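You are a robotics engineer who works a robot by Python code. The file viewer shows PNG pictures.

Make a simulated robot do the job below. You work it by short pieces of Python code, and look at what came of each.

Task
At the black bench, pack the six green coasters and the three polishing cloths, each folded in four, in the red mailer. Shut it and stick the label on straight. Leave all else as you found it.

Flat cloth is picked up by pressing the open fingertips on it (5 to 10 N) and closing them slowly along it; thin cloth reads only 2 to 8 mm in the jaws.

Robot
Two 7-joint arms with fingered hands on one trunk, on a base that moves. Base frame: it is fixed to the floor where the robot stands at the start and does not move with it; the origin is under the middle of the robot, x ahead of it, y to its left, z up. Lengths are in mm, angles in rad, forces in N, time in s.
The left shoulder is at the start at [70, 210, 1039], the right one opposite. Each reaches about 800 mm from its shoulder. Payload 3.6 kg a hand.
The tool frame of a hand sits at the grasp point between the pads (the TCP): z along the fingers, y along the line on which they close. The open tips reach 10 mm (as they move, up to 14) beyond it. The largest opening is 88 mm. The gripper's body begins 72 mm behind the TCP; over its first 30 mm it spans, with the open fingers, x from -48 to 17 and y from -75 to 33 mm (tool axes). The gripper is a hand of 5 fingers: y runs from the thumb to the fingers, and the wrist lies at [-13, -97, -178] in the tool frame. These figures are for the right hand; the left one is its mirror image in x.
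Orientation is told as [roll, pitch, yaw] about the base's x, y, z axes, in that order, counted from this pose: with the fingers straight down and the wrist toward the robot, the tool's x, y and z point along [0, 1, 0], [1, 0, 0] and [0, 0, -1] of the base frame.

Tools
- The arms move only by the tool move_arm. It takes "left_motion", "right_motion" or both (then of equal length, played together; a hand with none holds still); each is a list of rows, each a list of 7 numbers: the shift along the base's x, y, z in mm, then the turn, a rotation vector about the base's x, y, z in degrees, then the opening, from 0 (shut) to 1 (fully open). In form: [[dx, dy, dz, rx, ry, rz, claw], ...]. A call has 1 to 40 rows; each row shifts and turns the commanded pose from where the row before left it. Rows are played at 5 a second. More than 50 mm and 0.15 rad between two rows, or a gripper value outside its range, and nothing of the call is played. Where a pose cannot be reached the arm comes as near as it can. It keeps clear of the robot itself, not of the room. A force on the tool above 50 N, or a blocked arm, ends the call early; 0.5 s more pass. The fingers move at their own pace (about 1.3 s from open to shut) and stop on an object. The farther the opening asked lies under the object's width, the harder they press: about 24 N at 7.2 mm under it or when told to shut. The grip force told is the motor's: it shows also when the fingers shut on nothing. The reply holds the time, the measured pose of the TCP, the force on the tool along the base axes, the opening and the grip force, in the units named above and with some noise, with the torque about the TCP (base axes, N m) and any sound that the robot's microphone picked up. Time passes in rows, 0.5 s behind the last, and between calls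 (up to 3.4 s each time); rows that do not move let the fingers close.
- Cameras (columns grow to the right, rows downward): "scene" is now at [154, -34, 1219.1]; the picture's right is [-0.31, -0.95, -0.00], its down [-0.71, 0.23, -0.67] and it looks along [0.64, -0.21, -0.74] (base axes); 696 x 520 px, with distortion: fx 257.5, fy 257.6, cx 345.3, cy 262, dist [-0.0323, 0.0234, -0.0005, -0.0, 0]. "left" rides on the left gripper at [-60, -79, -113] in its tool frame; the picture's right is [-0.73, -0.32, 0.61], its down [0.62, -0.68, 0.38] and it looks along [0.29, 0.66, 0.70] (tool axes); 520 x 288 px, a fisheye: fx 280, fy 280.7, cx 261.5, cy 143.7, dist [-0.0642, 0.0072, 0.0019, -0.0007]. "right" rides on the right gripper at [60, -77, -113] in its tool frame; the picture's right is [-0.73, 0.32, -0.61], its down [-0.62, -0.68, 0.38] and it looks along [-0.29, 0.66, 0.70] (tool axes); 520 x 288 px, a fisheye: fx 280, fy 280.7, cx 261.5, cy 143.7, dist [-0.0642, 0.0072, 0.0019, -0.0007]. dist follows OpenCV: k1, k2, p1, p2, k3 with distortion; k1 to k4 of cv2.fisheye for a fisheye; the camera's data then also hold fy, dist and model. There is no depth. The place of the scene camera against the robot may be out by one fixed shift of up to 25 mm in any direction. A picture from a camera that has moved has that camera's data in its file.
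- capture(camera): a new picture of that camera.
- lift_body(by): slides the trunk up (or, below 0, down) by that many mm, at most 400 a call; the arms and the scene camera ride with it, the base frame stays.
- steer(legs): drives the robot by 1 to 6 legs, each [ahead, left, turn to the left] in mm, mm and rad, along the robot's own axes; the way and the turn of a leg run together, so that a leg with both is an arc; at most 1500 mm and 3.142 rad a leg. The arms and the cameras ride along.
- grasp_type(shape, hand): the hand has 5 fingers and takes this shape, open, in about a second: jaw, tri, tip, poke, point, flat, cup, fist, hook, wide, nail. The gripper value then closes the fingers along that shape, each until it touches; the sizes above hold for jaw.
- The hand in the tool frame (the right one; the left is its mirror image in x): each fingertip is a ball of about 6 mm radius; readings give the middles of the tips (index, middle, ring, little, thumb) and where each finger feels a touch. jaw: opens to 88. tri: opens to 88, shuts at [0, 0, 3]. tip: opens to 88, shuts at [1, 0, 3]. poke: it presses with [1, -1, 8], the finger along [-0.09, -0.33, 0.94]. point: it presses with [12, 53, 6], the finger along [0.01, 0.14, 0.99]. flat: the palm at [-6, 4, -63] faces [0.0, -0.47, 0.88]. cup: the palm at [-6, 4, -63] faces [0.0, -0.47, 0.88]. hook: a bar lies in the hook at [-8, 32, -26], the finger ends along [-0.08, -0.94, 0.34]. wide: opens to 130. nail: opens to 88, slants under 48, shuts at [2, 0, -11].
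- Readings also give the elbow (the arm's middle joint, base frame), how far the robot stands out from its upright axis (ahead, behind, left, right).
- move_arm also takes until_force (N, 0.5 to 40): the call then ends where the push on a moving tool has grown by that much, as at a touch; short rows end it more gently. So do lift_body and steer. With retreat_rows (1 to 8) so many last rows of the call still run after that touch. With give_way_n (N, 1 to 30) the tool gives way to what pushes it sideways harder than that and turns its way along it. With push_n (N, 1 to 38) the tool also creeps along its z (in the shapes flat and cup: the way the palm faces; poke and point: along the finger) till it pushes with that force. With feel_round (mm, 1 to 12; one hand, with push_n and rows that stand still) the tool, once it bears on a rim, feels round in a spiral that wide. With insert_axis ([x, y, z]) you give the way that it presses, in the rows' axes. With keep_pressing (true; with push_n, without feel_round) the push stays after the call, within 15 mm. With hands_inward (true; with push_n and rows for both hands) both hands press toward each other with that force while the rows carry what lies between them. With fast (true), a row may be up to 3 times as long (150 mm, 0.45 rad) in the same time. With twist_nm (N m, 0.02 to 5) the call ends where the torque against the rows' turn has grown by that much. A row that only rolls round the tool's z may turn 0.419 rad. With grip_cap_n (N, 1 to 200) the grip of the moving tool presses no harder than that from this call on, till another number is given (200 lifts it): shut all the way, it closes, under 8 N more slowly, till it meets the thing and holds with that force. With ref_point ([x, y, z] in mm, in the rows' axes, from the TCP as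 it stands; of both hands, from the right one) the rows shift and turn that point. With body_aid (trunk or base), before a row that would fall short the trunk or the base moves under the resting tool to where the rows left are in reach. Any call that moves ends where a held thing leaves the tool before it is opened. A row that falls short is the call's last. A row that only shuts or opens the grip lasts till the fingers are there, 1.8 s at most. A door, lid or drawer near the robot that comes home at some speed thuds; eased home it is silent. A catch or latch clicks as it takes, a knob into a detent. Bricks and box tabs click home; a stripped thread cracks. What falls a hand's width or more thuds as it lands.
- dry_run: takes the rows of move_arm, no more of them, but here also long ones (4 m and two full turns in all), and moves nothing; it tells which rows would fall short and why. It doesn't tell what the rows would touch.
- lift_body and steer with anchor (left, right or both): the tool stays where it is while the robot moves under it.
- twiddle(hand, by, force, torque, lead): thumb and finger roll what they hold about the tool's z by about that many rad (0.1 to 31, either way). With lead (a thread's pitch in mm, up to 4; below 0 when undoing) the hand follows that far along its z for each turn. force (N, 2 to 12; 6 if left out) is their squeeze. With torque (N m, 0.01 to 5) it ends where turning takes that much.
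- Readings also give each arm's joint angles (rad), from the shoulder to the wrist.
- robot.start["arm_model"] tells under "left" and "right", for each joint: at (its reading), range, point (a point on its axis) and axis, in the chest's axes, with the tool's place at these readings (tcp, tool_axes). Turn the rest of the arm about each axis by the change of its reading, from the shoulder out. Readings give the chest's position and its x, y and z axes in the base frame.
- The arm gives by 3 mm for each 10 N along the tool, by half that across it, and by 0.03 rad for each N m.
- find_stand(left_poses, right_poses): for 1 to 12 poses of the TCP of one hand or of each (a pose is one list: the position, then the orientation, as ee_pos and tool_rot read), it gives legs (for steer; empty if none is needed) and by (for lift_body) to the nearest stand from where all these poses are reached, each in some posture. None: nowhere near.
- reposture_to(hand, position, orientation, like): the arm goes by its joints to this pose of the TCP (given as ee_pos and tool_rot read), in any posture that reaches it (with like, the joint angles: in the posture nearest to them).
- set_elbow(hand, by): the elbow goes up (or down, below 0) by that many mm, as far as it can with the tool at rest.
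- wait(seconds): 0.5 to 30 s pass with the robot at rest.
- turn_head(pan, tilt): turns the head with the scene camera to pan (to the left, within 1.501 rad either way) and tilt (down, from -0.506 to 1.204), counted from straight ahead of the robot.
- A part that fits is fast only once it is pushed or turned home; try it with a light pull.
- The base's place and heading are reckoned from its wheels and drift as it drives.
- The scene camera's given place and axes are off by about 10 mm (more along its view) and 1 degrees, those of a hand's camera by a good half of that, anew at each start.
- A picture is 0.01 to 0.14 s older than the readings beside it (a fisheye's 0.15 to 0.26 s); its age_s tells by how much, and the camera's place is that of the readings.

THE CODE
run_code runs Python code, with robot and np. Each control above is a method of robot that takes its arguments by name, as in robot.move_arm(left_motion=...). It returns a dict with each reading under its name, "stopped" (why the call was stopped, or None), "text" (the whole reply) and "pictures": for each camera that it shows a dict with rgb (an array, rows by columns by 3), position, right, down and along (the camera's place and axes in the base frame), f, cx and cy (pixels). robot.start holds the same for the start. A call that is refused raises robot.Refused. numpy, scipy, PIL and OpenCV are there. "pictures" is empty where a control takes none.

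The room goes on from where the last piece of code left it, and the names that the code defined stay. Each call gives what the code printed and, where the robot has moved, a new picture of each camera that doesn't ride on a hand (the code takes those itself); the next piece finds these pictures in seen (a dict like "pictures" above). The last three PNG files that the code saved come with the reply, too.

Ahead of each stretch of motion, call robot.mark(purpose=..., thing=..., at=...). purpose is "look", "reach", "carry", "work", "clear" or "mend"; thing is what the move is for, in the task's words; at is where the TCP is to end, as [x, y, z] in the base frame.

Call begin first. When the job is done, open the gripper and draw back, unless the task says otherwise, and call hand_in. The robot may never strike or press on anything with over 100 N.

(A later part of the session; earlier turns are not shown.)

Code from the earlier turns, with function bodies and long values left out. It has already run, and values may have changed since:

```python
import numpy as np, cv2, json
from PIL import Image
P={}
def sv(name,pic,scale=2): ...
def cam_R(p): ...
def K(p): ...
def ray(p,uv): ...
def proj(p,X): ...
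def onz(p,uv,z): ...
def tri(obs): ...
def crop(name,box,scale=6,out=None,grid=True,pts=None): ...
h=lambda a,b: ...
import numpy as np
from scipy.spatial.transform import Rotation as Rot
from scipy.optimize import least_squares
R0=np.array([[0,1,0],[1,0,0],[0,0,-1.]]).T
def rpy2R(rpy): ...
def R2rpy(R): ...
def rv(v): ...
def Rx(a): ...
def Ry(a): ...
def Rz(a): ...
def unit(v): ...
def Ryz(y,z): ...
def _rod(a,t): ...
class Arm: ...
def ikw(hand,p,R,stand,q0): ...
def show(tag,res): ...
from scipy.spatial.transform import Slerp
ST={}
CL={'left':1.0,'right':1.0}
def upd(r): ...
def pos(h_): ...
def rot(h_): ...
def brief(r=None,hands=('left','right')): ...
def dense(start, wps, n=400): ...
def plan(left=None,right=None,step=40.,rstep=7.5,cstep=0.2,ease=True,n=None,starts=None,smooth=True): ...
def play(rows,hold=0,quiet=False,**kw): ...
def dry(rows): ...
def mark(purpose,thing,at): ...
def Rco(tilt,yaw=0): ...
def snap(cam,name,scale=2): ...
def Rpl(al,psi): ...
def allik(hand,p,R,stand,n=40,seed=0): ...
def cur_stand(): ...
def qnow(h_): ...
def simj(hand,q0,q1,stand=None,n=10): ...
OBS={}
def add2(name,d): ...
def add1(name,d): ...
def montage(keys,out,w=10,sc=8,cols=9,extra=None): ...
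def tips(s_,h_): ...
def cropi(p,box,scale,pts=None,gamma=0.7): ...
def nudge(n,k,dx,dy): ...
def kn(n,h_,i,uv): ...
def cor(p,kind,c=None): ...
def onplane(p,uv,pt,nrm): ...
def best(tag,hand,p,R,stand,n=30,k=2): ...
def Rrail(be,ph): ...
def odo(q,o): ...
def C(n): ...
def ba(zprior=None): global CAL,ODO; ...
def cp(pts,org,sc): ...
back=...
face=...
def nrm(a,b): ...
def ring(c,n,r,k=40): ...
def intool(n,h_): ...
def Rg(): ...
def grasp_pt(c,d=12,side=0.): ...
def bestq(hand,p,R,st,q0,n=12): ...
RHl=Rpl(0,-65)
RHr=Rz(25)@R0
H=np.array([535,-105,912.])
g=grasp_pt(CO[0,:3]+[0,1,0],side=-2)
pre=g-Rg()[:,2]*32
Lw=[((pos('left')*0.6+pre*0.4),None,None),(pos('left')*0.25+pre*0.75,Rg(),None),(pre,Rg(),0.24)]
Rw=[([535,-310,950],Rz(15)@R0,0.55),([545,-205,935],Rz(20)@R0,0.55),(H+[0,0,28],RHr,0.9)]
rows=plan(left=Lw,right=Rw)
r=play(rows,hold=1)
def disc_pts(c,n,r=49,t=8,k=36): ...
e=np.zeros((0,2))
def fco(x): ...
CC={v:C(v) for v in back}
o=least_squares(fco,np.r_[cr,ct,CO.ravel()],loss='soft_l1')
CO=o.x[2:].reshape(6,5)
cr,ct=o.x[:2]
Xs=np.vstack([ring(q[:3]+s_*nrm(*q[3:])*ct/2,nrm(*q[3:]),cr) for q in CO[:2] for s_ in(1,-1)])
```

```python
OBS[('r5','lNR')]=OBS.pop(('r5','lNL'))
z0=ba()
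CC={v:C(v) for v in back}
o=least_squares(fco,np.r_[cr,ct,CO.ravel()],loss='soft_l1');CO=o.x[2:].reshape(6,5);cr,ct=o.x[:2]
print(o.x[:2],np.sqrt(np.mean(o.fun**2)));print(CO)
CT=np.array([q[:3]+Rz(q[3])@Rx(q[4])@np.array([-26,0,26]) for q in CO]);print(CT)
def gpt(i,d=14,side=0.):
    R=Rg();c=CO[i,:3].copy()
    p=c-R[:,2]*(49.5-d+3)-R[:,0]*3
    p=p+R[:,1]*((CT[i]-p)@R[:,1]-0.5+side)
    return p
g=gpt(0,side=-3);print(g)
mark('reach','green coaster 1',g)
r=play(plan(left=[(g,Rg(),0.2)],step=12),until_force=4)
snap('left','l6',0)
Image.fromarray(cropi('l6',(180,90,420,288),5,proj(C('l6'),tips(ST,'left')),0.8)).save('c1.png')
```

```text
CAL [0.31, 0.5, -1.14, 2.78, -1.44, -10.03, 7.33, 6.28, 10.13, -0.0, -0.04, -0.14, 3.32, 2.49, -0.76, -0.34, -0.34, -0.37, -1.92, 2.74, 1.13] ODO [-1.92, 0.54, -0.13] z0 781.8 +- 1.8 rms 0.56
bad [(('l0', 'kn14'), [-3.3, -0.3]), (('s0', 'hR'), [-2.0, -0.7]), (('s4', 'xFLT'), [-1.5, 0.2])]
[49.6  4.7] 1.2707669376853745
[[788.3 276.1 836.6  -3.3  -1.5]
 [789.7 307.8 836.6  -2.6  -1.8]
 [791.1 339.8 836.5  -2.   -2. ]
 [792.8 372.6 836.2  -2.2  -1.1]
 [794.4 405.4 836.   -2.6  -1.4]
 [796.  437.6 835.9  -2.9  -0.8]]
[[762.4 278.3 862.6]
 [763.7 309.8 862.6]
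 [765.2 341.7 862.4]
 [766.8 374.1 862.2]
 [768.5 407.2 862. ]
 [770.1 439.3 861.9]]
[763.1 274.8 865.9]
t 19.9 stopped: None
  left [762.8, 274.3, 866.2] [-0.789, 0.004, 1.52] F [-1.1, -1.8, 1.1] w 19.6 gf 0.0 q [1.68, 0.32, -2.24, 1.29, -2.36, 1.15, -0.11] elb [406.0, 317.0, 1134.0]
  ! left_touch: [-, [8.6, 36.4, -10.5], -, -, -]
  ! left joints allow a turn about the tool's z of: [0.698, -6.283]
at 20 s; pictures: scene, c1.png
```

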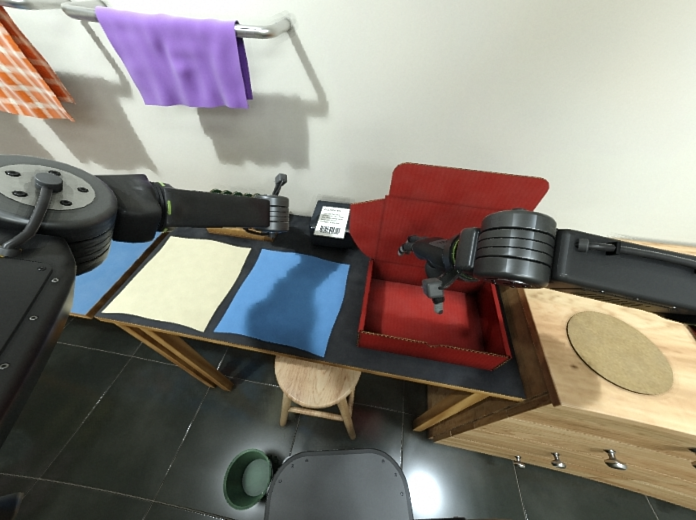

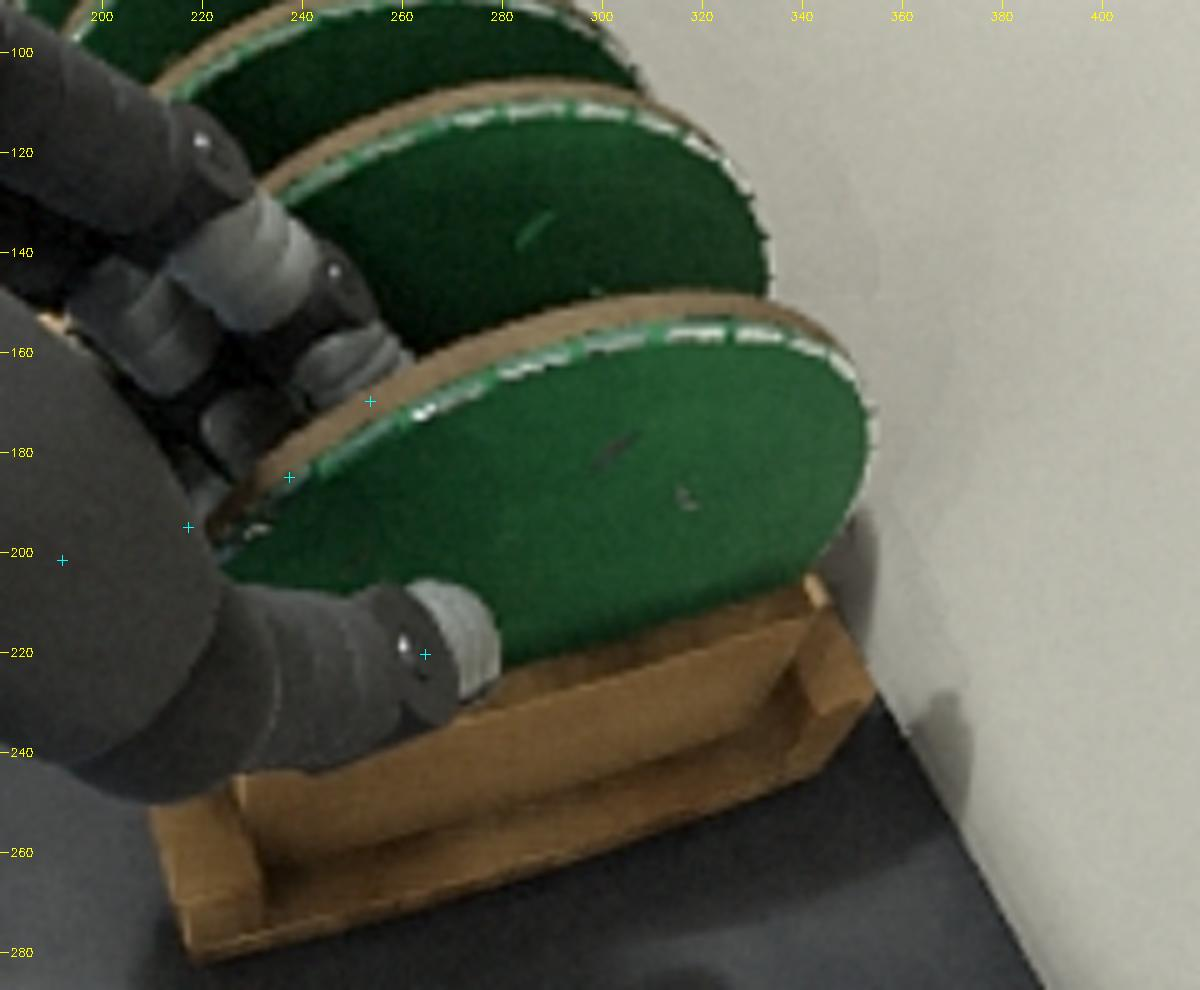

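```python
y=Rg()[:,1]
mark('reach','green coaster 1',pos('left')+y*2)
rows={'left_motion':[[0,0,0,0,0,0,0.12],[*(y*2),0,0,0,0.0],[0,0,0,0,0,0,0.0]]}
r=play(rows,grip_cap_n=20);print(r['left_fingertips'])
if 2<r['left_grip_width']<12:
    mark('carry','green coaster 1',pos('left')+[0,0,45])
    r=play(plan(left=[(pos('left')+[0,0,45],None,0)],step=18));print(r['left_fingertips'])
snap('left','l7',0)
Image.fromarray(cropi('l7',(180,90,420,288),5,proj(C('l7'),tips(ST,'left')),0.8)).save('c1.png')
```

```text
t 21.3 stopped: None
  left [763.2, 277.1, 866.1] [-0.791, 0.004, 1.518] F [0.2, 0.1, 0.1] w 8.1 gf 19.8 q [1.68, 0.33, -2.24, 1.29, -2.37, 1.15, -0.11] elb [405.0, 318.0, 1134.0]
  ! left_touch: [[-5.5, 5.2, 1.9], [8.8, 5.6, 1.6], [23.1, 4.0, -0.7], -, [-1.2, -0.8, -0.3]]
  ! left joints allow a turn about the tool's z of: [0.698, -6.283]
[[-4.8, 8.0, 1.8], [8.8, 8.0, 1.7], [23.4, 9.0, 0.4], [36.6, 6.9, -10.1], [-0.1, -3.4, 0.0]]
t 22.5 stopped: None
  left [763.1, 276.8, 910.6] [-0.789, 0.004, 1.518] F [0.2, -0.6, -0.6] w 6.9 gf 20.1 q [1.77, 0.36, -2.22, 1.35, -2.31, 1.18, -0.18] elb [398.0, 327.0, 1160.0]
  ! left_touch: [[-6.2, 5.2, 3.2], [9.3, 5.0, 1.8], [21.4, 4.2, -0.7], -, [-0.9, -0.4, 1.3]]
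  ! left joints allow a turn about the tool's z of: [0.698, -6.283]
[[-6.3, 7.7, 2.5], [8.3, 7.4, 3.0], [23.4, 9.0, 0.4], [35.7, 6.1, -9.9], [-0.1, -3.4, 0.0]]
at 22 s; pictures: scene, c1.png
```

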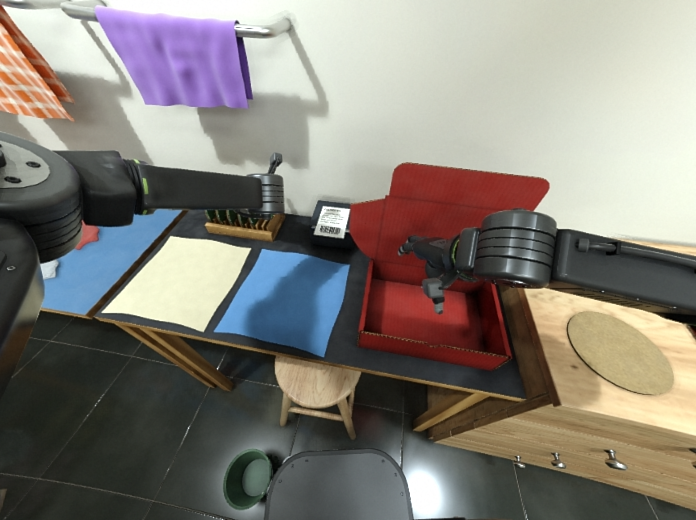

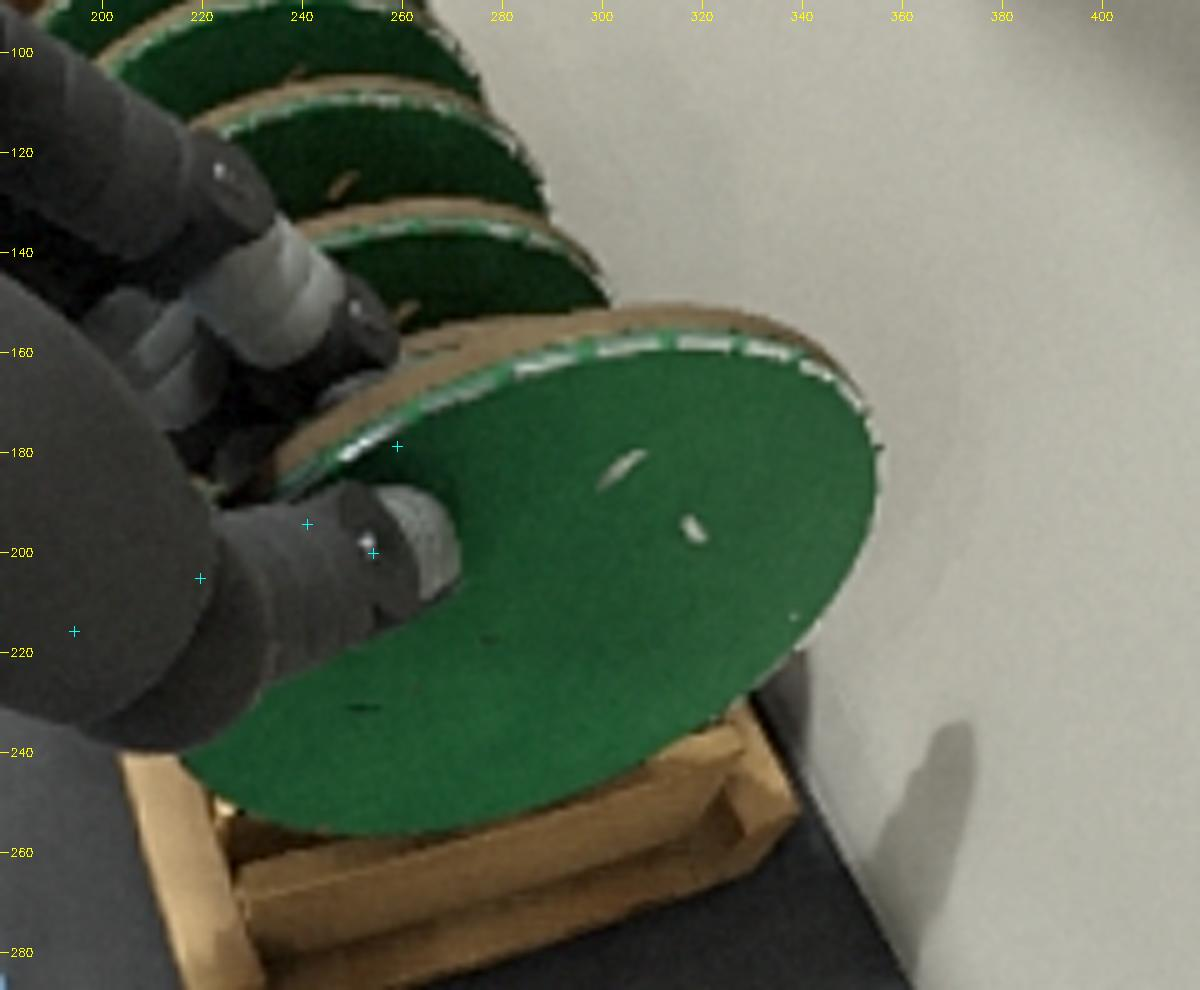

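```python
lib3=r'''
from scipy.spatial import cKDTree
def seg(a,b,r0,r1=None,n=6):
    r1=r0 if r1 is None else r1
    t=np.linspace(0,1,n)[:,None];return np.c_[np.array(a)*(1-t)+np.array(b)*t,r0*(1-t)+r1*t]
def hand_sph(hand,w=8):
    # spheres (x,y,z,r) in the tool frame, for a jaw-like shape of opening w
    yt=w/2+5;S=[]
    for x,dz in((5,0),(-9,0),(-23,-3),(-36,-14)):
        pip=np.array([x,min(30+0.3*yt,48),-24+dz*.6]);dip=np.array([x,max(yt,0.7*yt+14),-8+dz-max(0,yt-50)*.5])
        tip=np.array([x,yt,3+dz-max(0,yt-50)*.6])
        S+=[seg(tip,dip,6.5,n=3),seg(dip,pip,7.5,n=3),seg(pip,[x,18,-62+dz*.3],8,11,n=5)]
        S+=[seg([x*.9-2,15,-64],[x*.6-6,-32,-98],13,18,n=5)]
    S+=[seg([0,-yt,1-max(0,yt-50)*.6],[0,-max(yt,.55*yt+19),-18],7,8,n=3),seg([0,-max(yt,.55*yt+19),-18],[2,-42,-48],8,12,n=4),seg([2,-42,-48],[0,-40,-80],14,20,n=3)]
    S+=[seg([-13,-50,-115],[-13,-97,-178],36,46,n=4)]
    S+=[seg([20,-62,-130],[60,-77,-113],8,8,n=4),np.array([[64,-84,-122,20.]])]
    S=np.vstack(S)
    if hand=='left':S=S*np.array([-1,1,1,1])
    return S
def to_w(S,p,R): return np.c_[S[:,:3]@R.T+p,S[:,3]]
def quad(a,b,c,d,s=6):
    a,b,c,d=map(lambda v:np.array(v,float),(a,b,c,d))
    u=np.linspace(0,1,int(np.linalg.norm(b-a)/s)+2)[:,None,None];v=np.linspace(0,1,int(np.linalg.norm(d-a)/s)+2)[None,:,None]
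    return ((a*(1-u)+b*u)*(1-v)+(d*(1-u)+c*u)*v).reshape(-1,3)
def boxpts(c0,c1,c2,c3,z0,z1):
    cs=[c0,c1,c2,c3];o=[quad(*[[*c,z1] for c in cs])]
    for i in range(4):a,b=cs[i],cs[(i+1)%4];o.append(quad([*a,z0],[*b,z0],[*b,z1],[*a,z1]))
    return np.vstack(o)
def traj(rows,starts=None):
    out={}
    for k,v in rows.items():
        h_=k[:-7];p,R,c=(starts or {}).get(h_) or (pos(h_),rot(h_),CL[h_]);L=[]
        for row in v:
            for _ in range(2):
                p=p+np.array(row[:3])/2;R=rv(np.array(row[3:6])/2)@R;L.append((p,R,row[6]))
        out[h_]=L
    return out
def clear(rows,held={},obs=None,starts=None,skip=()):
    T=traj(rows,starts);n=len(next(iter(T.values())));rep={}
    for i in range(n):
        W={}
        for h_ in('left','right'):
            p,R,c=T[h_][i] if h_ in T else ((starts or {}).get(h_) or (pos(h_),rot(h_),CL[h_]))
            S=hand_sph(h_,c*(130 if ST[h_+'_shape']=='wide' else 88))
            W[h_]=to_w(S,p,R)
            if h_ in held:W[h_+'_held']=to_w(held[h_],p,R)
        for a,S in W.items():
            if a.split('_')[0] not in T:continue
            for nme,tr in (obs or OBST).items():
                if nme in skip:continue
                d=tr.query(S[:,:3])[0]-S[:,3];j=d.argmin()
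                if d[j]<rep.get((a,nme),(1e9,))[0]:rep[(a,nme)]=(d[j],i//2+1,S[j,:3].round().tolist())
        for a in W:
            for b in W:
                if a.startswith('left') and b.startswith('right'):
                    d=np.linalg.norm(W[a][:,None,:3]-W[b][None,:,:3],axis=2)-W[a][:,None,3]-W[b][None,:,3]
                    if d.min()<rep.get((a,b),(1e9,))[0]:rep[(a,b)]=(d.min(),i//2+1,W[a][np.unravel_index(d.argmin(),d.shape)[0],:3].round().tolist())
    for k,v in sorted(rep.items(),key=lambda t:t[1][0]):
        if v[0]<30:print('   near',k,'%.0f mm at row %d'%v[:2],v[2])
    return rep
'''
open('lib3.py','w').write(lib3);exec(lib3)
FL,FR,BR,BL=(462,-13),(451,-285),(631,-293),(643,-21)
walls=np.vstack([quad([*a,780],[*b,780],[*b,856],[*a,856]) for a,b in((FL,FR),(FR,BR),(BR,BL),(BL,FL),((462,-18),(643,-26)),((451,-280),(631,-288)))])
lid=np.vstack([quad([*BL,856],[*BR,856],[633,-290,1110],[645,-28,1110]),quad([643,-25,856],[645,32,905],[647,33,1005],[645,-28,1030]),quad([631,-290,856],[629,-347,905],[629,-349,1005],[633,-288,1030])])
OBST={'box':cKDTree(walls),'lid':cKDTree(lid),'disp':cKDTree(boxpts((705,145),(697,35),(835,27),(843,137),780,860)),
 'wall':cKDTree(quad([850,-400,780],[900,700,780],[900,700,1500],[850,-400,1500],10)),'bench':cKDTree(quad([406,-344,780],[450,590,780],[880,570,780],[835,-365,780],8)),
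 'dresser':cKDTree(boxpts((383,-352),(360,-900),(820,-920),(845,-372),780,850)),'rack':cKDTree(boxpts((730,255),(740,458),(852,452),(842,250),780,815))}
COAST=np.c_[ring(np.array([3,2.3,38.5]),np.array([0,1.,0]),47,24),np.full(24,3)]
Hl=H-RHl@np.array([3,2.3,38.5])
def carry_wps(p0):
    return [([690,p0[1]-35,940],Slerp([0,1],Rot.from_matrix([Rg(),RHl]))(0.3).as_matrix(),0),(Hl-RHl[:,2]*150+[60,0,18],Slerp([0,1],Rot.from_matrix([Rg(),RHl]))(0.8).as_matrix(),0),(Hl-RHl[:,2]*70+[8,0,2],RHl,0),(Hl,RHl,0)]
rows=plan(left=carry_wps(pos('left')))
dry(rows);clear(rows,{'left':COAST});
```

```text
16 rows; every row is in reach
left fingertips at the last pose, as now bent (base frame): [[528.0, -69.0, 907.0], [514.0, -75.0, 907.0], [500.0, -78.0, 906.0], [484.0, -74.0, 909.0], [522.0, -68.0, 919.0]]
   near ('left_held', 'rack') 19 mm at row 1 [783.0, 272.0, 837.0]
   near ('left', 'box') 20 mm at row 15 [504.0, -16.0, 884.0]
   near ('left_held', 'right') 27 mm at row 16 [575.0, -78.0, 912.0]
at 22 s; pictures: scene
```

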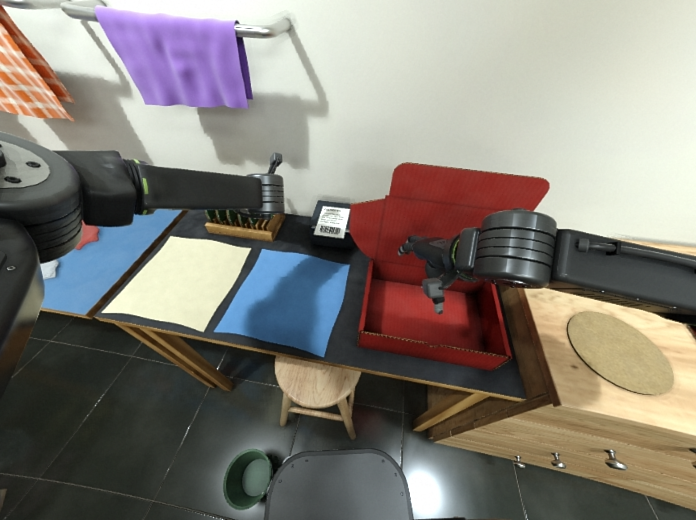

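```python
mark('carry','green coaster 1',Hl)
r=play(rows,hold=1);print(r['left_fingertips'])
snap('left','l8',0);snap('right','r8',0);snap('scene','s8',0)
n=rot('left')[:,1];c=pos('left')+rot('left')@np.array([3,2.3,38.5]);print(c,n)
Xs=disc_pts(c,n,49.6,5.5,24)
Image.fromarray(cropi('l8',(180,90,420,288),5,proj(C('l8'),Xs),0.8)).save('c1.png')
Image.fromarray(cropi('r8',(60,60,380,288),4,proj(C('r8'),Xs),0.7)).save('c2.png')
Image.fromarray(cropi('s8',(330,200,490,340),7,proj(C('s8'),Xs),0.7)).save('c3.png')
```

```text
t 26.4 stopped: None
  left [521.5, -68.5, 915.2] [-0.173, 1.566, 1.836] F [0.9, -1.5, -1.7] w 6.7 gf 20.0 q [1.38, 0.54, -1.74, 2.13, -2.32, 0.59, 0.59] elb [370.0, 369.0, 1062.0]
  ! left_touch: [[-2.9, 4.9, 1.9], [8.2, 3.4, 1.2], [21.7, 3.4, -0.3], -, [1.7, -1.0, 1.1]]
  ! left joints allow a turn about the tool's z of: [0.524, -0.349]
[[-3.1, 8.4, 3.2], [8.3, 7.4, 3.0], [21.8, 7.2, -0.2], [35.7, 6.1, -9.9], [1.3, -5.0, -0.7]]
[ 535.1 -104.6  912.7] [-0.  0. -1.]
at 26 s; pictures: scene, c1.png, c2.png, c3.png
```

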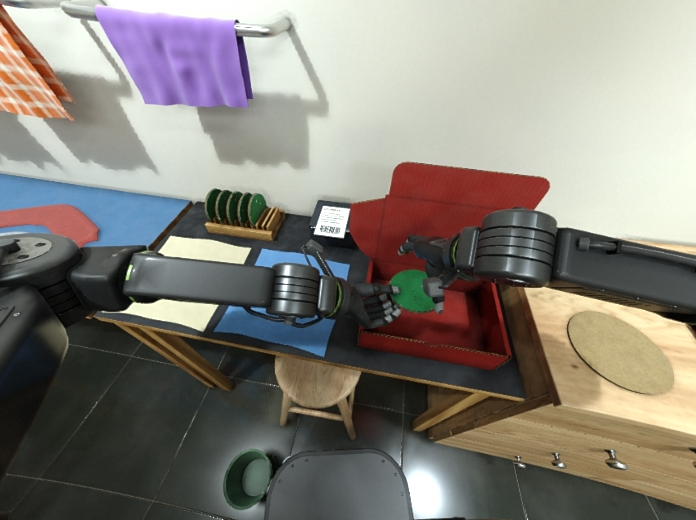

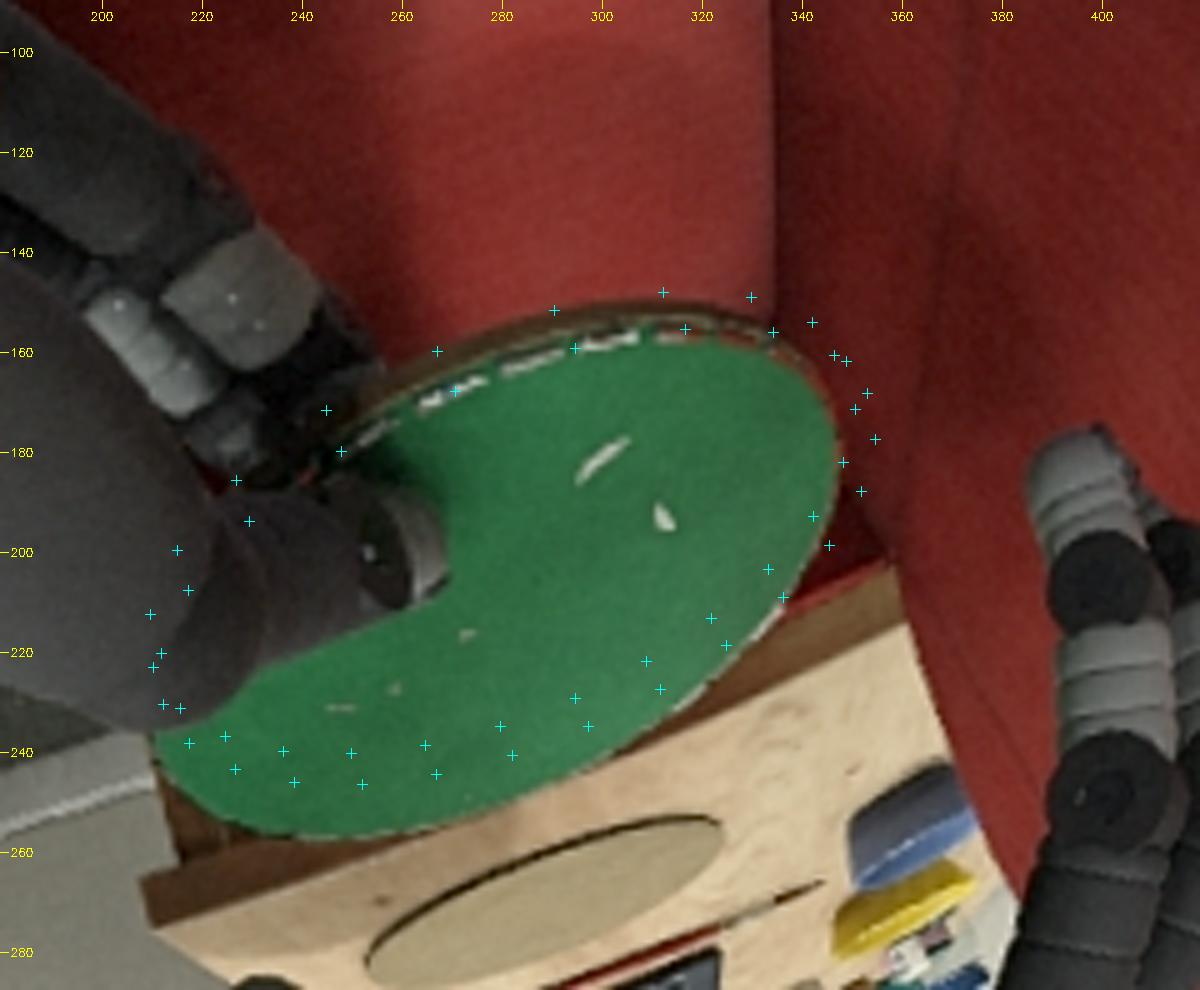

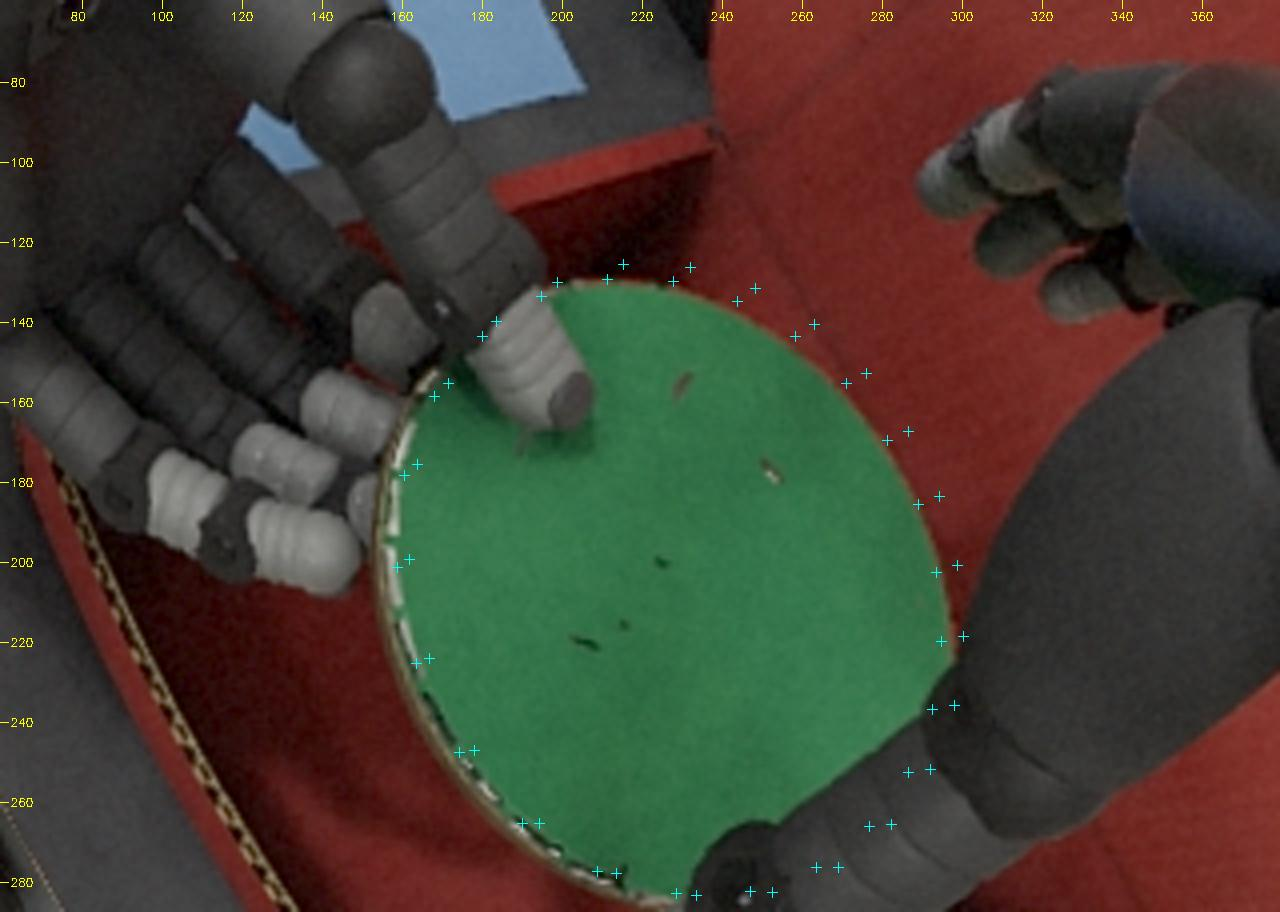

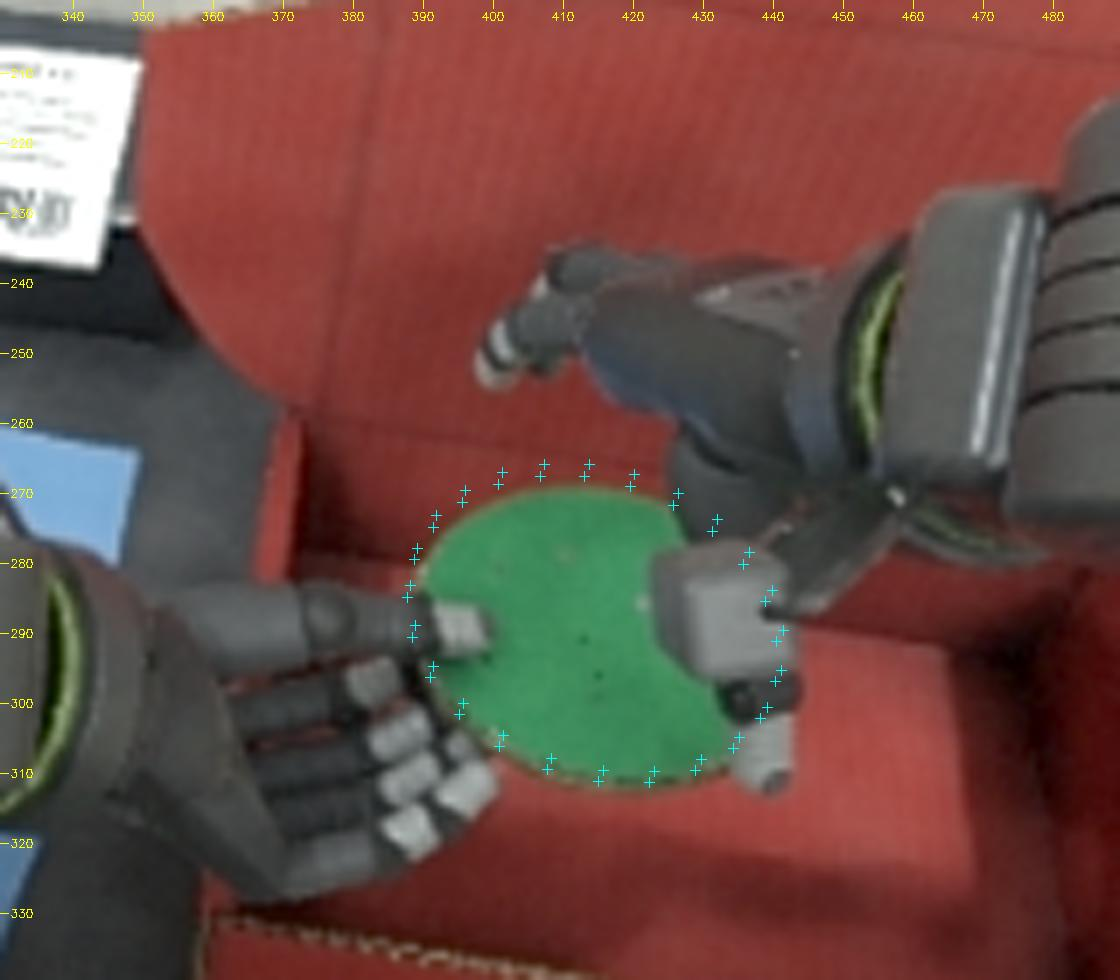

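```python
def green_edges(name,c,n,r=49.6,span=14):
    p=C(name);im=cv2.GaussianBlur(p['rgb'].astype(np.float32),(0,0),0.6)
    gr=(im[...,1]-np.maximum(im[...,0],im[...,2]*.9))/(im.sum(2)+30)
    from scipy.ndimage import map_coordinates as mc
    Rg_=ring(c,n,r,90);U=proj(p,Rg_);uc=proj(p,c);out=[]
    for i in range(90):
        t=U[(i+1)%90]-U[i-1];nn=unit([t[1],-t[0]]);nn*=np.sign(nn@(U[i]-uc))
        s_=np.arange(-span,span,.25);Q=U[i]+s_[:,None]*nn
        if Q[:,0].min()<1 or Q[:,1].min()<1 or Q[:,0].max()>im.shape[1]-2 or Q[:,1].max()>im.shape[0]-2:continue
        v=mc(gr,[Q[:,1],Q[:,0]],order=1)
        if v[:6].min()<0.07:continue
        j=np.argmax(v<v[:6].mean()*0.35)
        if j==0 or j>len(s_)-14:continue
        o_=np.array([mc(im[...,k],[Q[j+8:j+14,1],Q[j+8:j+14,0]],order=1).mean() for k in range(3)])
        if (o_[0]-o_[2])/(o_.sum()+1)<0.06:continue   # grey: a finger hides the rim
        out.append(Q[j])
    return np.array(out).reshape(-1,2)
def fit_disc(views,c,n,show_=None,r=49.0):
    # c: centre of the top face, n: its upward normal
    c=np.array(c,float);n=unit(n)
    for span in(16,7):
        E={v:green_edges(v,c,n,r,span if v[0]!='s' else span*.5+2) for v in views};E={v:e for v,e in E.items() if len(e)>3};cams={v:C(v) for v in E}
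        a=unit(np.cross(n,[1,0,0]));b=np.cross(n,a)
        def f(x):
            cc=x[:3];nn=unit(n+a*x[3]+b*x[4]);res=[]
            for v,e in E.items():
                X=onplane(cams[v],e,cc,nn);Y=cc+(X-cc)/np.linalg.norm(X-cc,axis=1,keepdims=True)*r
                u=proj(cams[v],Y);d=proj(cams[v],Y+np.cross(nn,Y-cc)/r)-u;d/=np.linalg.norm(d,axis=1,keepdims=True);w=e-u
                res.append((w[:,0]*d[:,1]-w[:,1]*d[:,0])/(1.2 if v[0]=='s' else 1.))
            return np.concatenate(res)
        o=least_squares(f,np.r_[c,0,0],loss='soft_l1',f_scale=.7);c=o.x[:3];n=unit(n+a*o.x[3]+b*o.x[4])
    print('disc',c,'n',np.round(n,3).tolist(),'tilt %.1f'%np.degrees(np.arccos(abs(n[2]))),{v:len(e) for v,e in E.items()},'med res %.2f'%np.median(np.abs(o.fun)))
    if show_:
        ims=[]
        for v in views:
            U=proj(C(v),ring(c,n,r,36));m=U.mean(0);hw=90 if v[0]!='s' else 45;Hh,Ww=P[v]['rgb'].shape[:2]
            x0=int(np.clip(m[0]-hw,0,Ww-2*hw));y0=int(np.clip(m[1]-hw,0,Hh-2*hw))
            ims.append(cropi(v,(x0,y0,x0+2*hw,y0+2*hw),270//hw,U,0.75))
        Image.fromarray(np.hstack(ims)).save(show_)
    return c,n
c1,n1=fit_disc(['l8','r8','s8'],c+[0,0,2.7],[0,0,1],'c1.png')
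fit_disc(['l8','r8'],c1,n1);fit_disc(['l8'],c1,n1);fit_disc(['r8'],c1,n1)
print('in tool',rot('left').T@(c1-pos('left')),np.round(rot('left').T@n1,3).tolist())
print(proj(C('l8'),tips(ST,'right')),proj(C('r8'),tips(ST,'left')),proj(C('s8'),tips(ST,'left')),proj(C('s8'),tips(ST,'right')))
```

```text
disc [ 529.9 -105.   917.7] n [0.078, 0.077, 0.994] tilt 6.3 {'l8': 68, 'r8': 57, 's8': 48} med res 0.64
disc [ 530.  -104.9  917.8] n [0.08, 0.075, 0.994] tilt 6.3 {'l8': 69, 'r8': 56} med res 0.47
disc [ 530.6 -107.2  917.1] n [0.08, 0.078, 0.994] tilt 6.4 {'l8': 67} med res 0.06
disc [ 530.5 -104.4  916.9] n [0.086, 0.066, 0.994] tilt 6.2 {'r8': 58} med res 0.23
in tool [ 7.8 -2.7 36.6] [-0.104, -0.994, -0.041]
[[394.2 186.1]
 [399.  191.2]
 [403.4 198. ]
 [414.7 229.2]
 [231.9 293.1]] [[193.2 162.8]
 [184.6 176.3]
 [169.  190.9]
 [142.9 199.4]
 [194.1 156.5]] [[395.3 290.9]
 [397.8 295.6]
 [399.4 302. ]
 [397.9 309.6]
 [395.6 289.3]] [[400.8 251.2]
 [407.5 249.7]
 [413.8 247.9]
 [423.9 241.4]
 [438.1 307.3]]
at 26 s; pictures: c1.png
```

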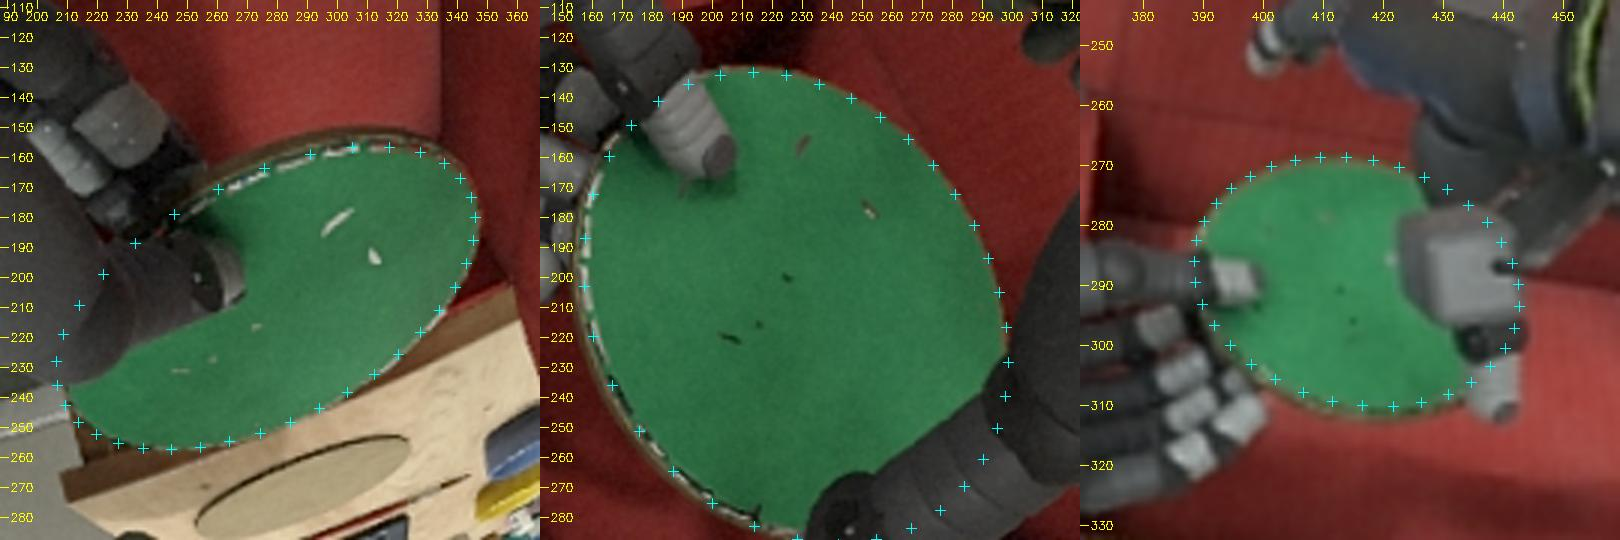

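```python
def align(a,b):
    v=np.cross(a,b);s_=np.linalg.norm(v)
    return Rot.from_rotvec(v/max(s_,1e-9)*np.arctan2(s_,a@b)).as_matrix()
def level_pose(c_top,n):
    Rc=align(n,np.array([0,0,1.]));mid=c_top-n*2.8
    return H+Rc@(pos('left')-mid),Rc@rot('left')
H=np.array([533,-105,914.])
Hr=H+RHr@np.array([3,0,1.2])
pl,Rl=level_pose(np.array([530.3,-104.7,917.3]),n1)
mark('reach','green coaster 1',Hr)
r=play(plan(left=[(pl,Rl,0)],right=[(Hr,RHr,0.88)],step=10),hold=1)
print(r['right_fingertips'])
snap('left','l9',0);snap('right','r9',0)
c2,n2=fit_disc(['l9','r9'],H+[0,0,2.8],[0,0,1],'c1.png')
print('in right tool',rot('right').T@(c2-n2*2.8-pos('right')))
```

```text
t 27.9 stopped: None
  left [524.4, -68.8, 916.5] [-1.211, 1.457, 0.798] F [0.7, -1.8, -1.8] w 6.2 gf 19.8 q [1.4, 0.52, -1.74, 2.15, -2.39, 0.68, 0.6] elb [374.0, 363.0, 1065.0]
  right [532.3, -101.9, 912.6] [0.003, -0.002, 0.438] F [0.2, 1.3, 0.9] w 113.6 gf 0.0 q [1.4, 1.07, -1.5, 2.44, 0.87, -1.31, 1.19] elb [411.0, -445.0, 1091.0]
  ! left_touch: [[-9.1, 4.6, 1.4], [8.5, 3.9, 2.8], [22.7, 4.5, 0.4], -, [-1.8, -2.0, 1.4]]
  ! left joints allow a turn about the tool's z of: [0.349, -4.363]
  ! right joints allow a turn about the tool's z of: [2.094, -2.967]
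[[5.3, 63.1, -6.3], [-10.0, 64.2, -4.9], [-23.0, 63.9, -8.2], [-35.7, 57.2, -23.8], [0.0, -64.1, -7.0]]
disc [ 534.1 -106.2  916.8] n [-0.039, 0.007, 0.999] tilt 2.3 {'l9': 70, 'r9': 44} med res 0.51
in right tool [-4.7 -0.1 -1.5]
at 28 s; pictures: scene, c1.png
```

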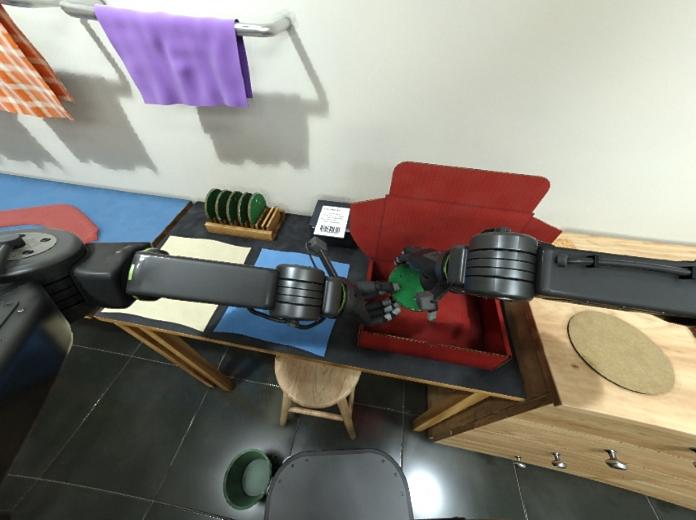

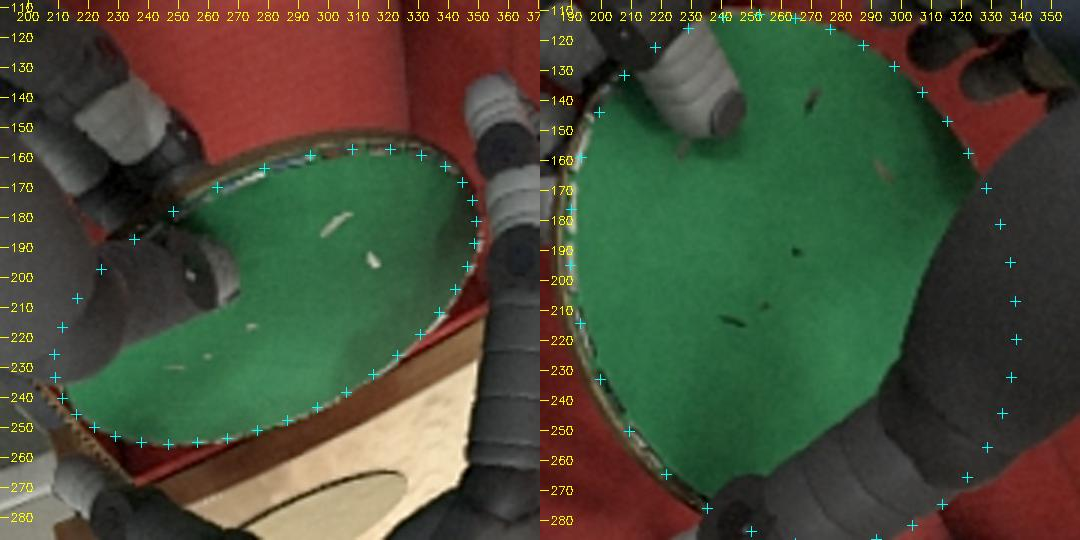

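```python
mark('reach','green coaster 1',Hr)
r=play({'right_motion':[[0,0,0,0,0,0,0.68]]},hold=1,grip_cap_n=9);print(r['right_fingertips'],r['left_force'])
snap('left','l10',0);snap('right','r10',0)
a=cropi('l10',(180,100,400,288),4,None,0.7);b=cropi('r10',(160,100,380,288),4,None,0.6)
Image.fromarray(np.hstack([a,b])).save('c1.png')
```

```text
t 29.5 stopped: None
  right [533.6, -101.8, 914.0] [0.004, -0.003, 0.435] F [3.7, 0.7, 2.6] w 81.4 gf 1.6 q [1.41, 1.06, -1.5, 2.44, 0.87, -1.31, 1.19] elb [411.0, -445.0, 1091.0]
  ! left_mean force: [-1.83, -2.08, -2.7]
  ! left_touch: [[-6.3, 2.8, 2.8], [9.0, 3.5, 2.1], [23.6, 4.9, 0.7], [35.4, 3.6, -7.7], [1.4, -1.6, -0.2]]
  ! right_mean force: [2.82, 1.35, 2.18]
  ! right_touch: [[4.8, 41.7, -5.4], -, -, -, [1.7, -38.8, 9.2]]
  ! right joints allow a turn about the tool's z of: [2.094, -2.967]
[[5.7, 48.1, 4.1], [-8.8, 47.9, 3.3], [-23.5, 44.5, -0.1], [-36.5, 43.7, -14.5], [0.4, -39.4, 4.0]] [-2.8, -2.2, -3.4]
at 30 s; pictures: scene, c1.png
```

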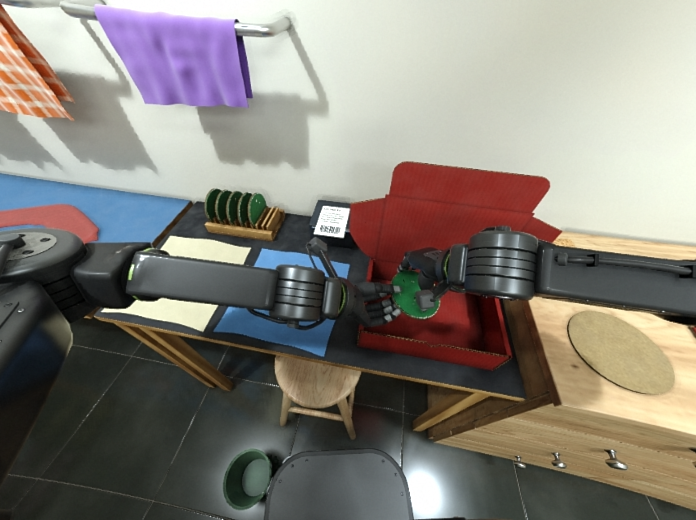

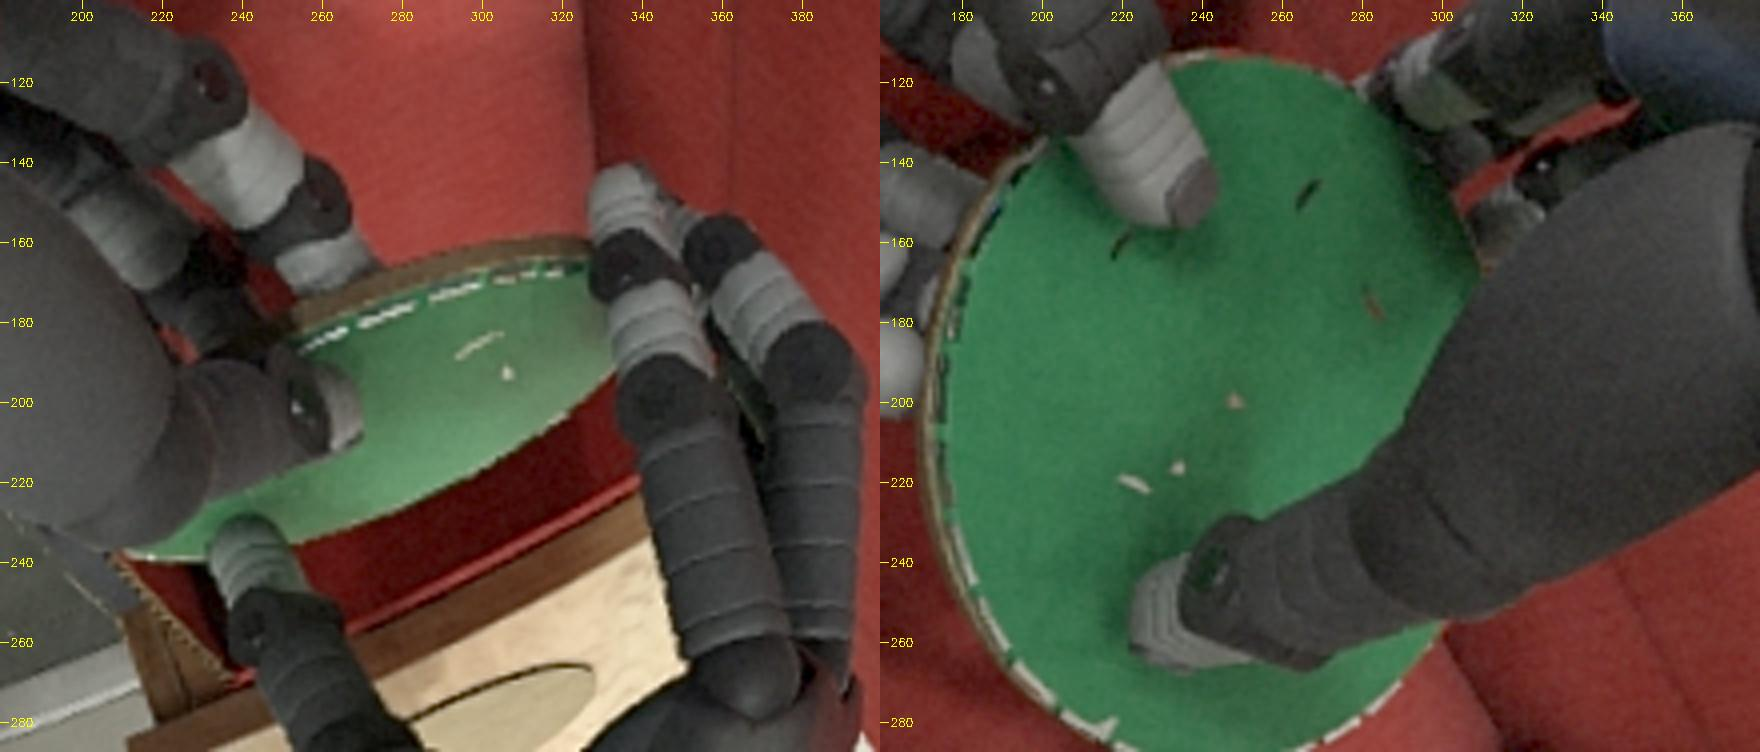

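```python
mark('mend','green coaster 1',Hr)
r=play({'right_motion':[[0,0,0,0,0,0,0.88]]},hold=1);print(r['right_fingertips'],r['left_force'],r['left_fingertips'])
snap('left','l11',0);snap('right','r11',0)
c2,n2=fit_disc(['l11','r11'],H+[-2,0,1],[-0.1,-0.05,1],'c1.png')
fit_disc(['l11'],c2,n2);fit_disc(['r11'],c2,n2)
print('in right tool',rot('right').T@(c2-n2*2.8-pos('right')))
a=cropi('l11',(180,100,400,288),4,proj(C('l11'),tips(ST,'right')),0.7);b=cropi('r11',(160,100,380,288),4,proj(C('r11'),np.vstack([tips(ST,'right'),tips(ST,'left')])),0.6)
Image.fromarray(np.hstack([a,b])).save('c2.png')
```

```text
t 31.6 stopped: None
  right [533.6, -101.9, 913.7] [0.005, -0.003, 0.438] F [0.1, 0.8, 0.7] w 114.1 gf 0.1 q [1.4, 1.07, -1.5, 2.44, 0.87, -1.31, 1.18] elb [411.0, -445.0, 1091.0]
  ! left_mean force: [0.15, -1.9, -1.87]
  ! left_touch: [[-6.0, 8.4, 2.7], [9.0, 2.6, 0.8], -, -, [-4.6, 1.8, 0.6]]
  ! right_mean force: [0.66, 0.88, 1.05]
  ! right joints allow a turn about the tool's z of: [2.094, -2.793]
[[4.8, 62.6, -6.7], [-9.3, 62.8, -5.3], [-22.8, 62.3, -7.6], [-36.0, 59.1, -24.1], [0.3, -62.7, -6.2]] [0.9, -1.7, -1.6] [[-5.1, 10.9, 3.3], [9.2, 5.5, 2.2], [22.8, 3.2, -0.4], [35.1, 7.8, -11.1], [-5.4, -1.7, 0.5]]
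disc [ 538.5 -102.8  922.2] n [0.248, 0.252, 0.935] tilt 20.7 {'l11': 77, 'r11': 30} med res 0.47
disc [ 538.7 -103.9  921.6] n [0.246, 0.26, 0.934] tilt 21.0 {'l11': 77} med res 0.31
disc [ 542.5 -100.8  914.8] n [0.202, 0.241, 0.949] tilt 18.3 {'r11': 41} med res 0.25
in right tool [-3.2  3.1 -5.9]
at 32 s; pictures: scene, c1.png, c2.png
```

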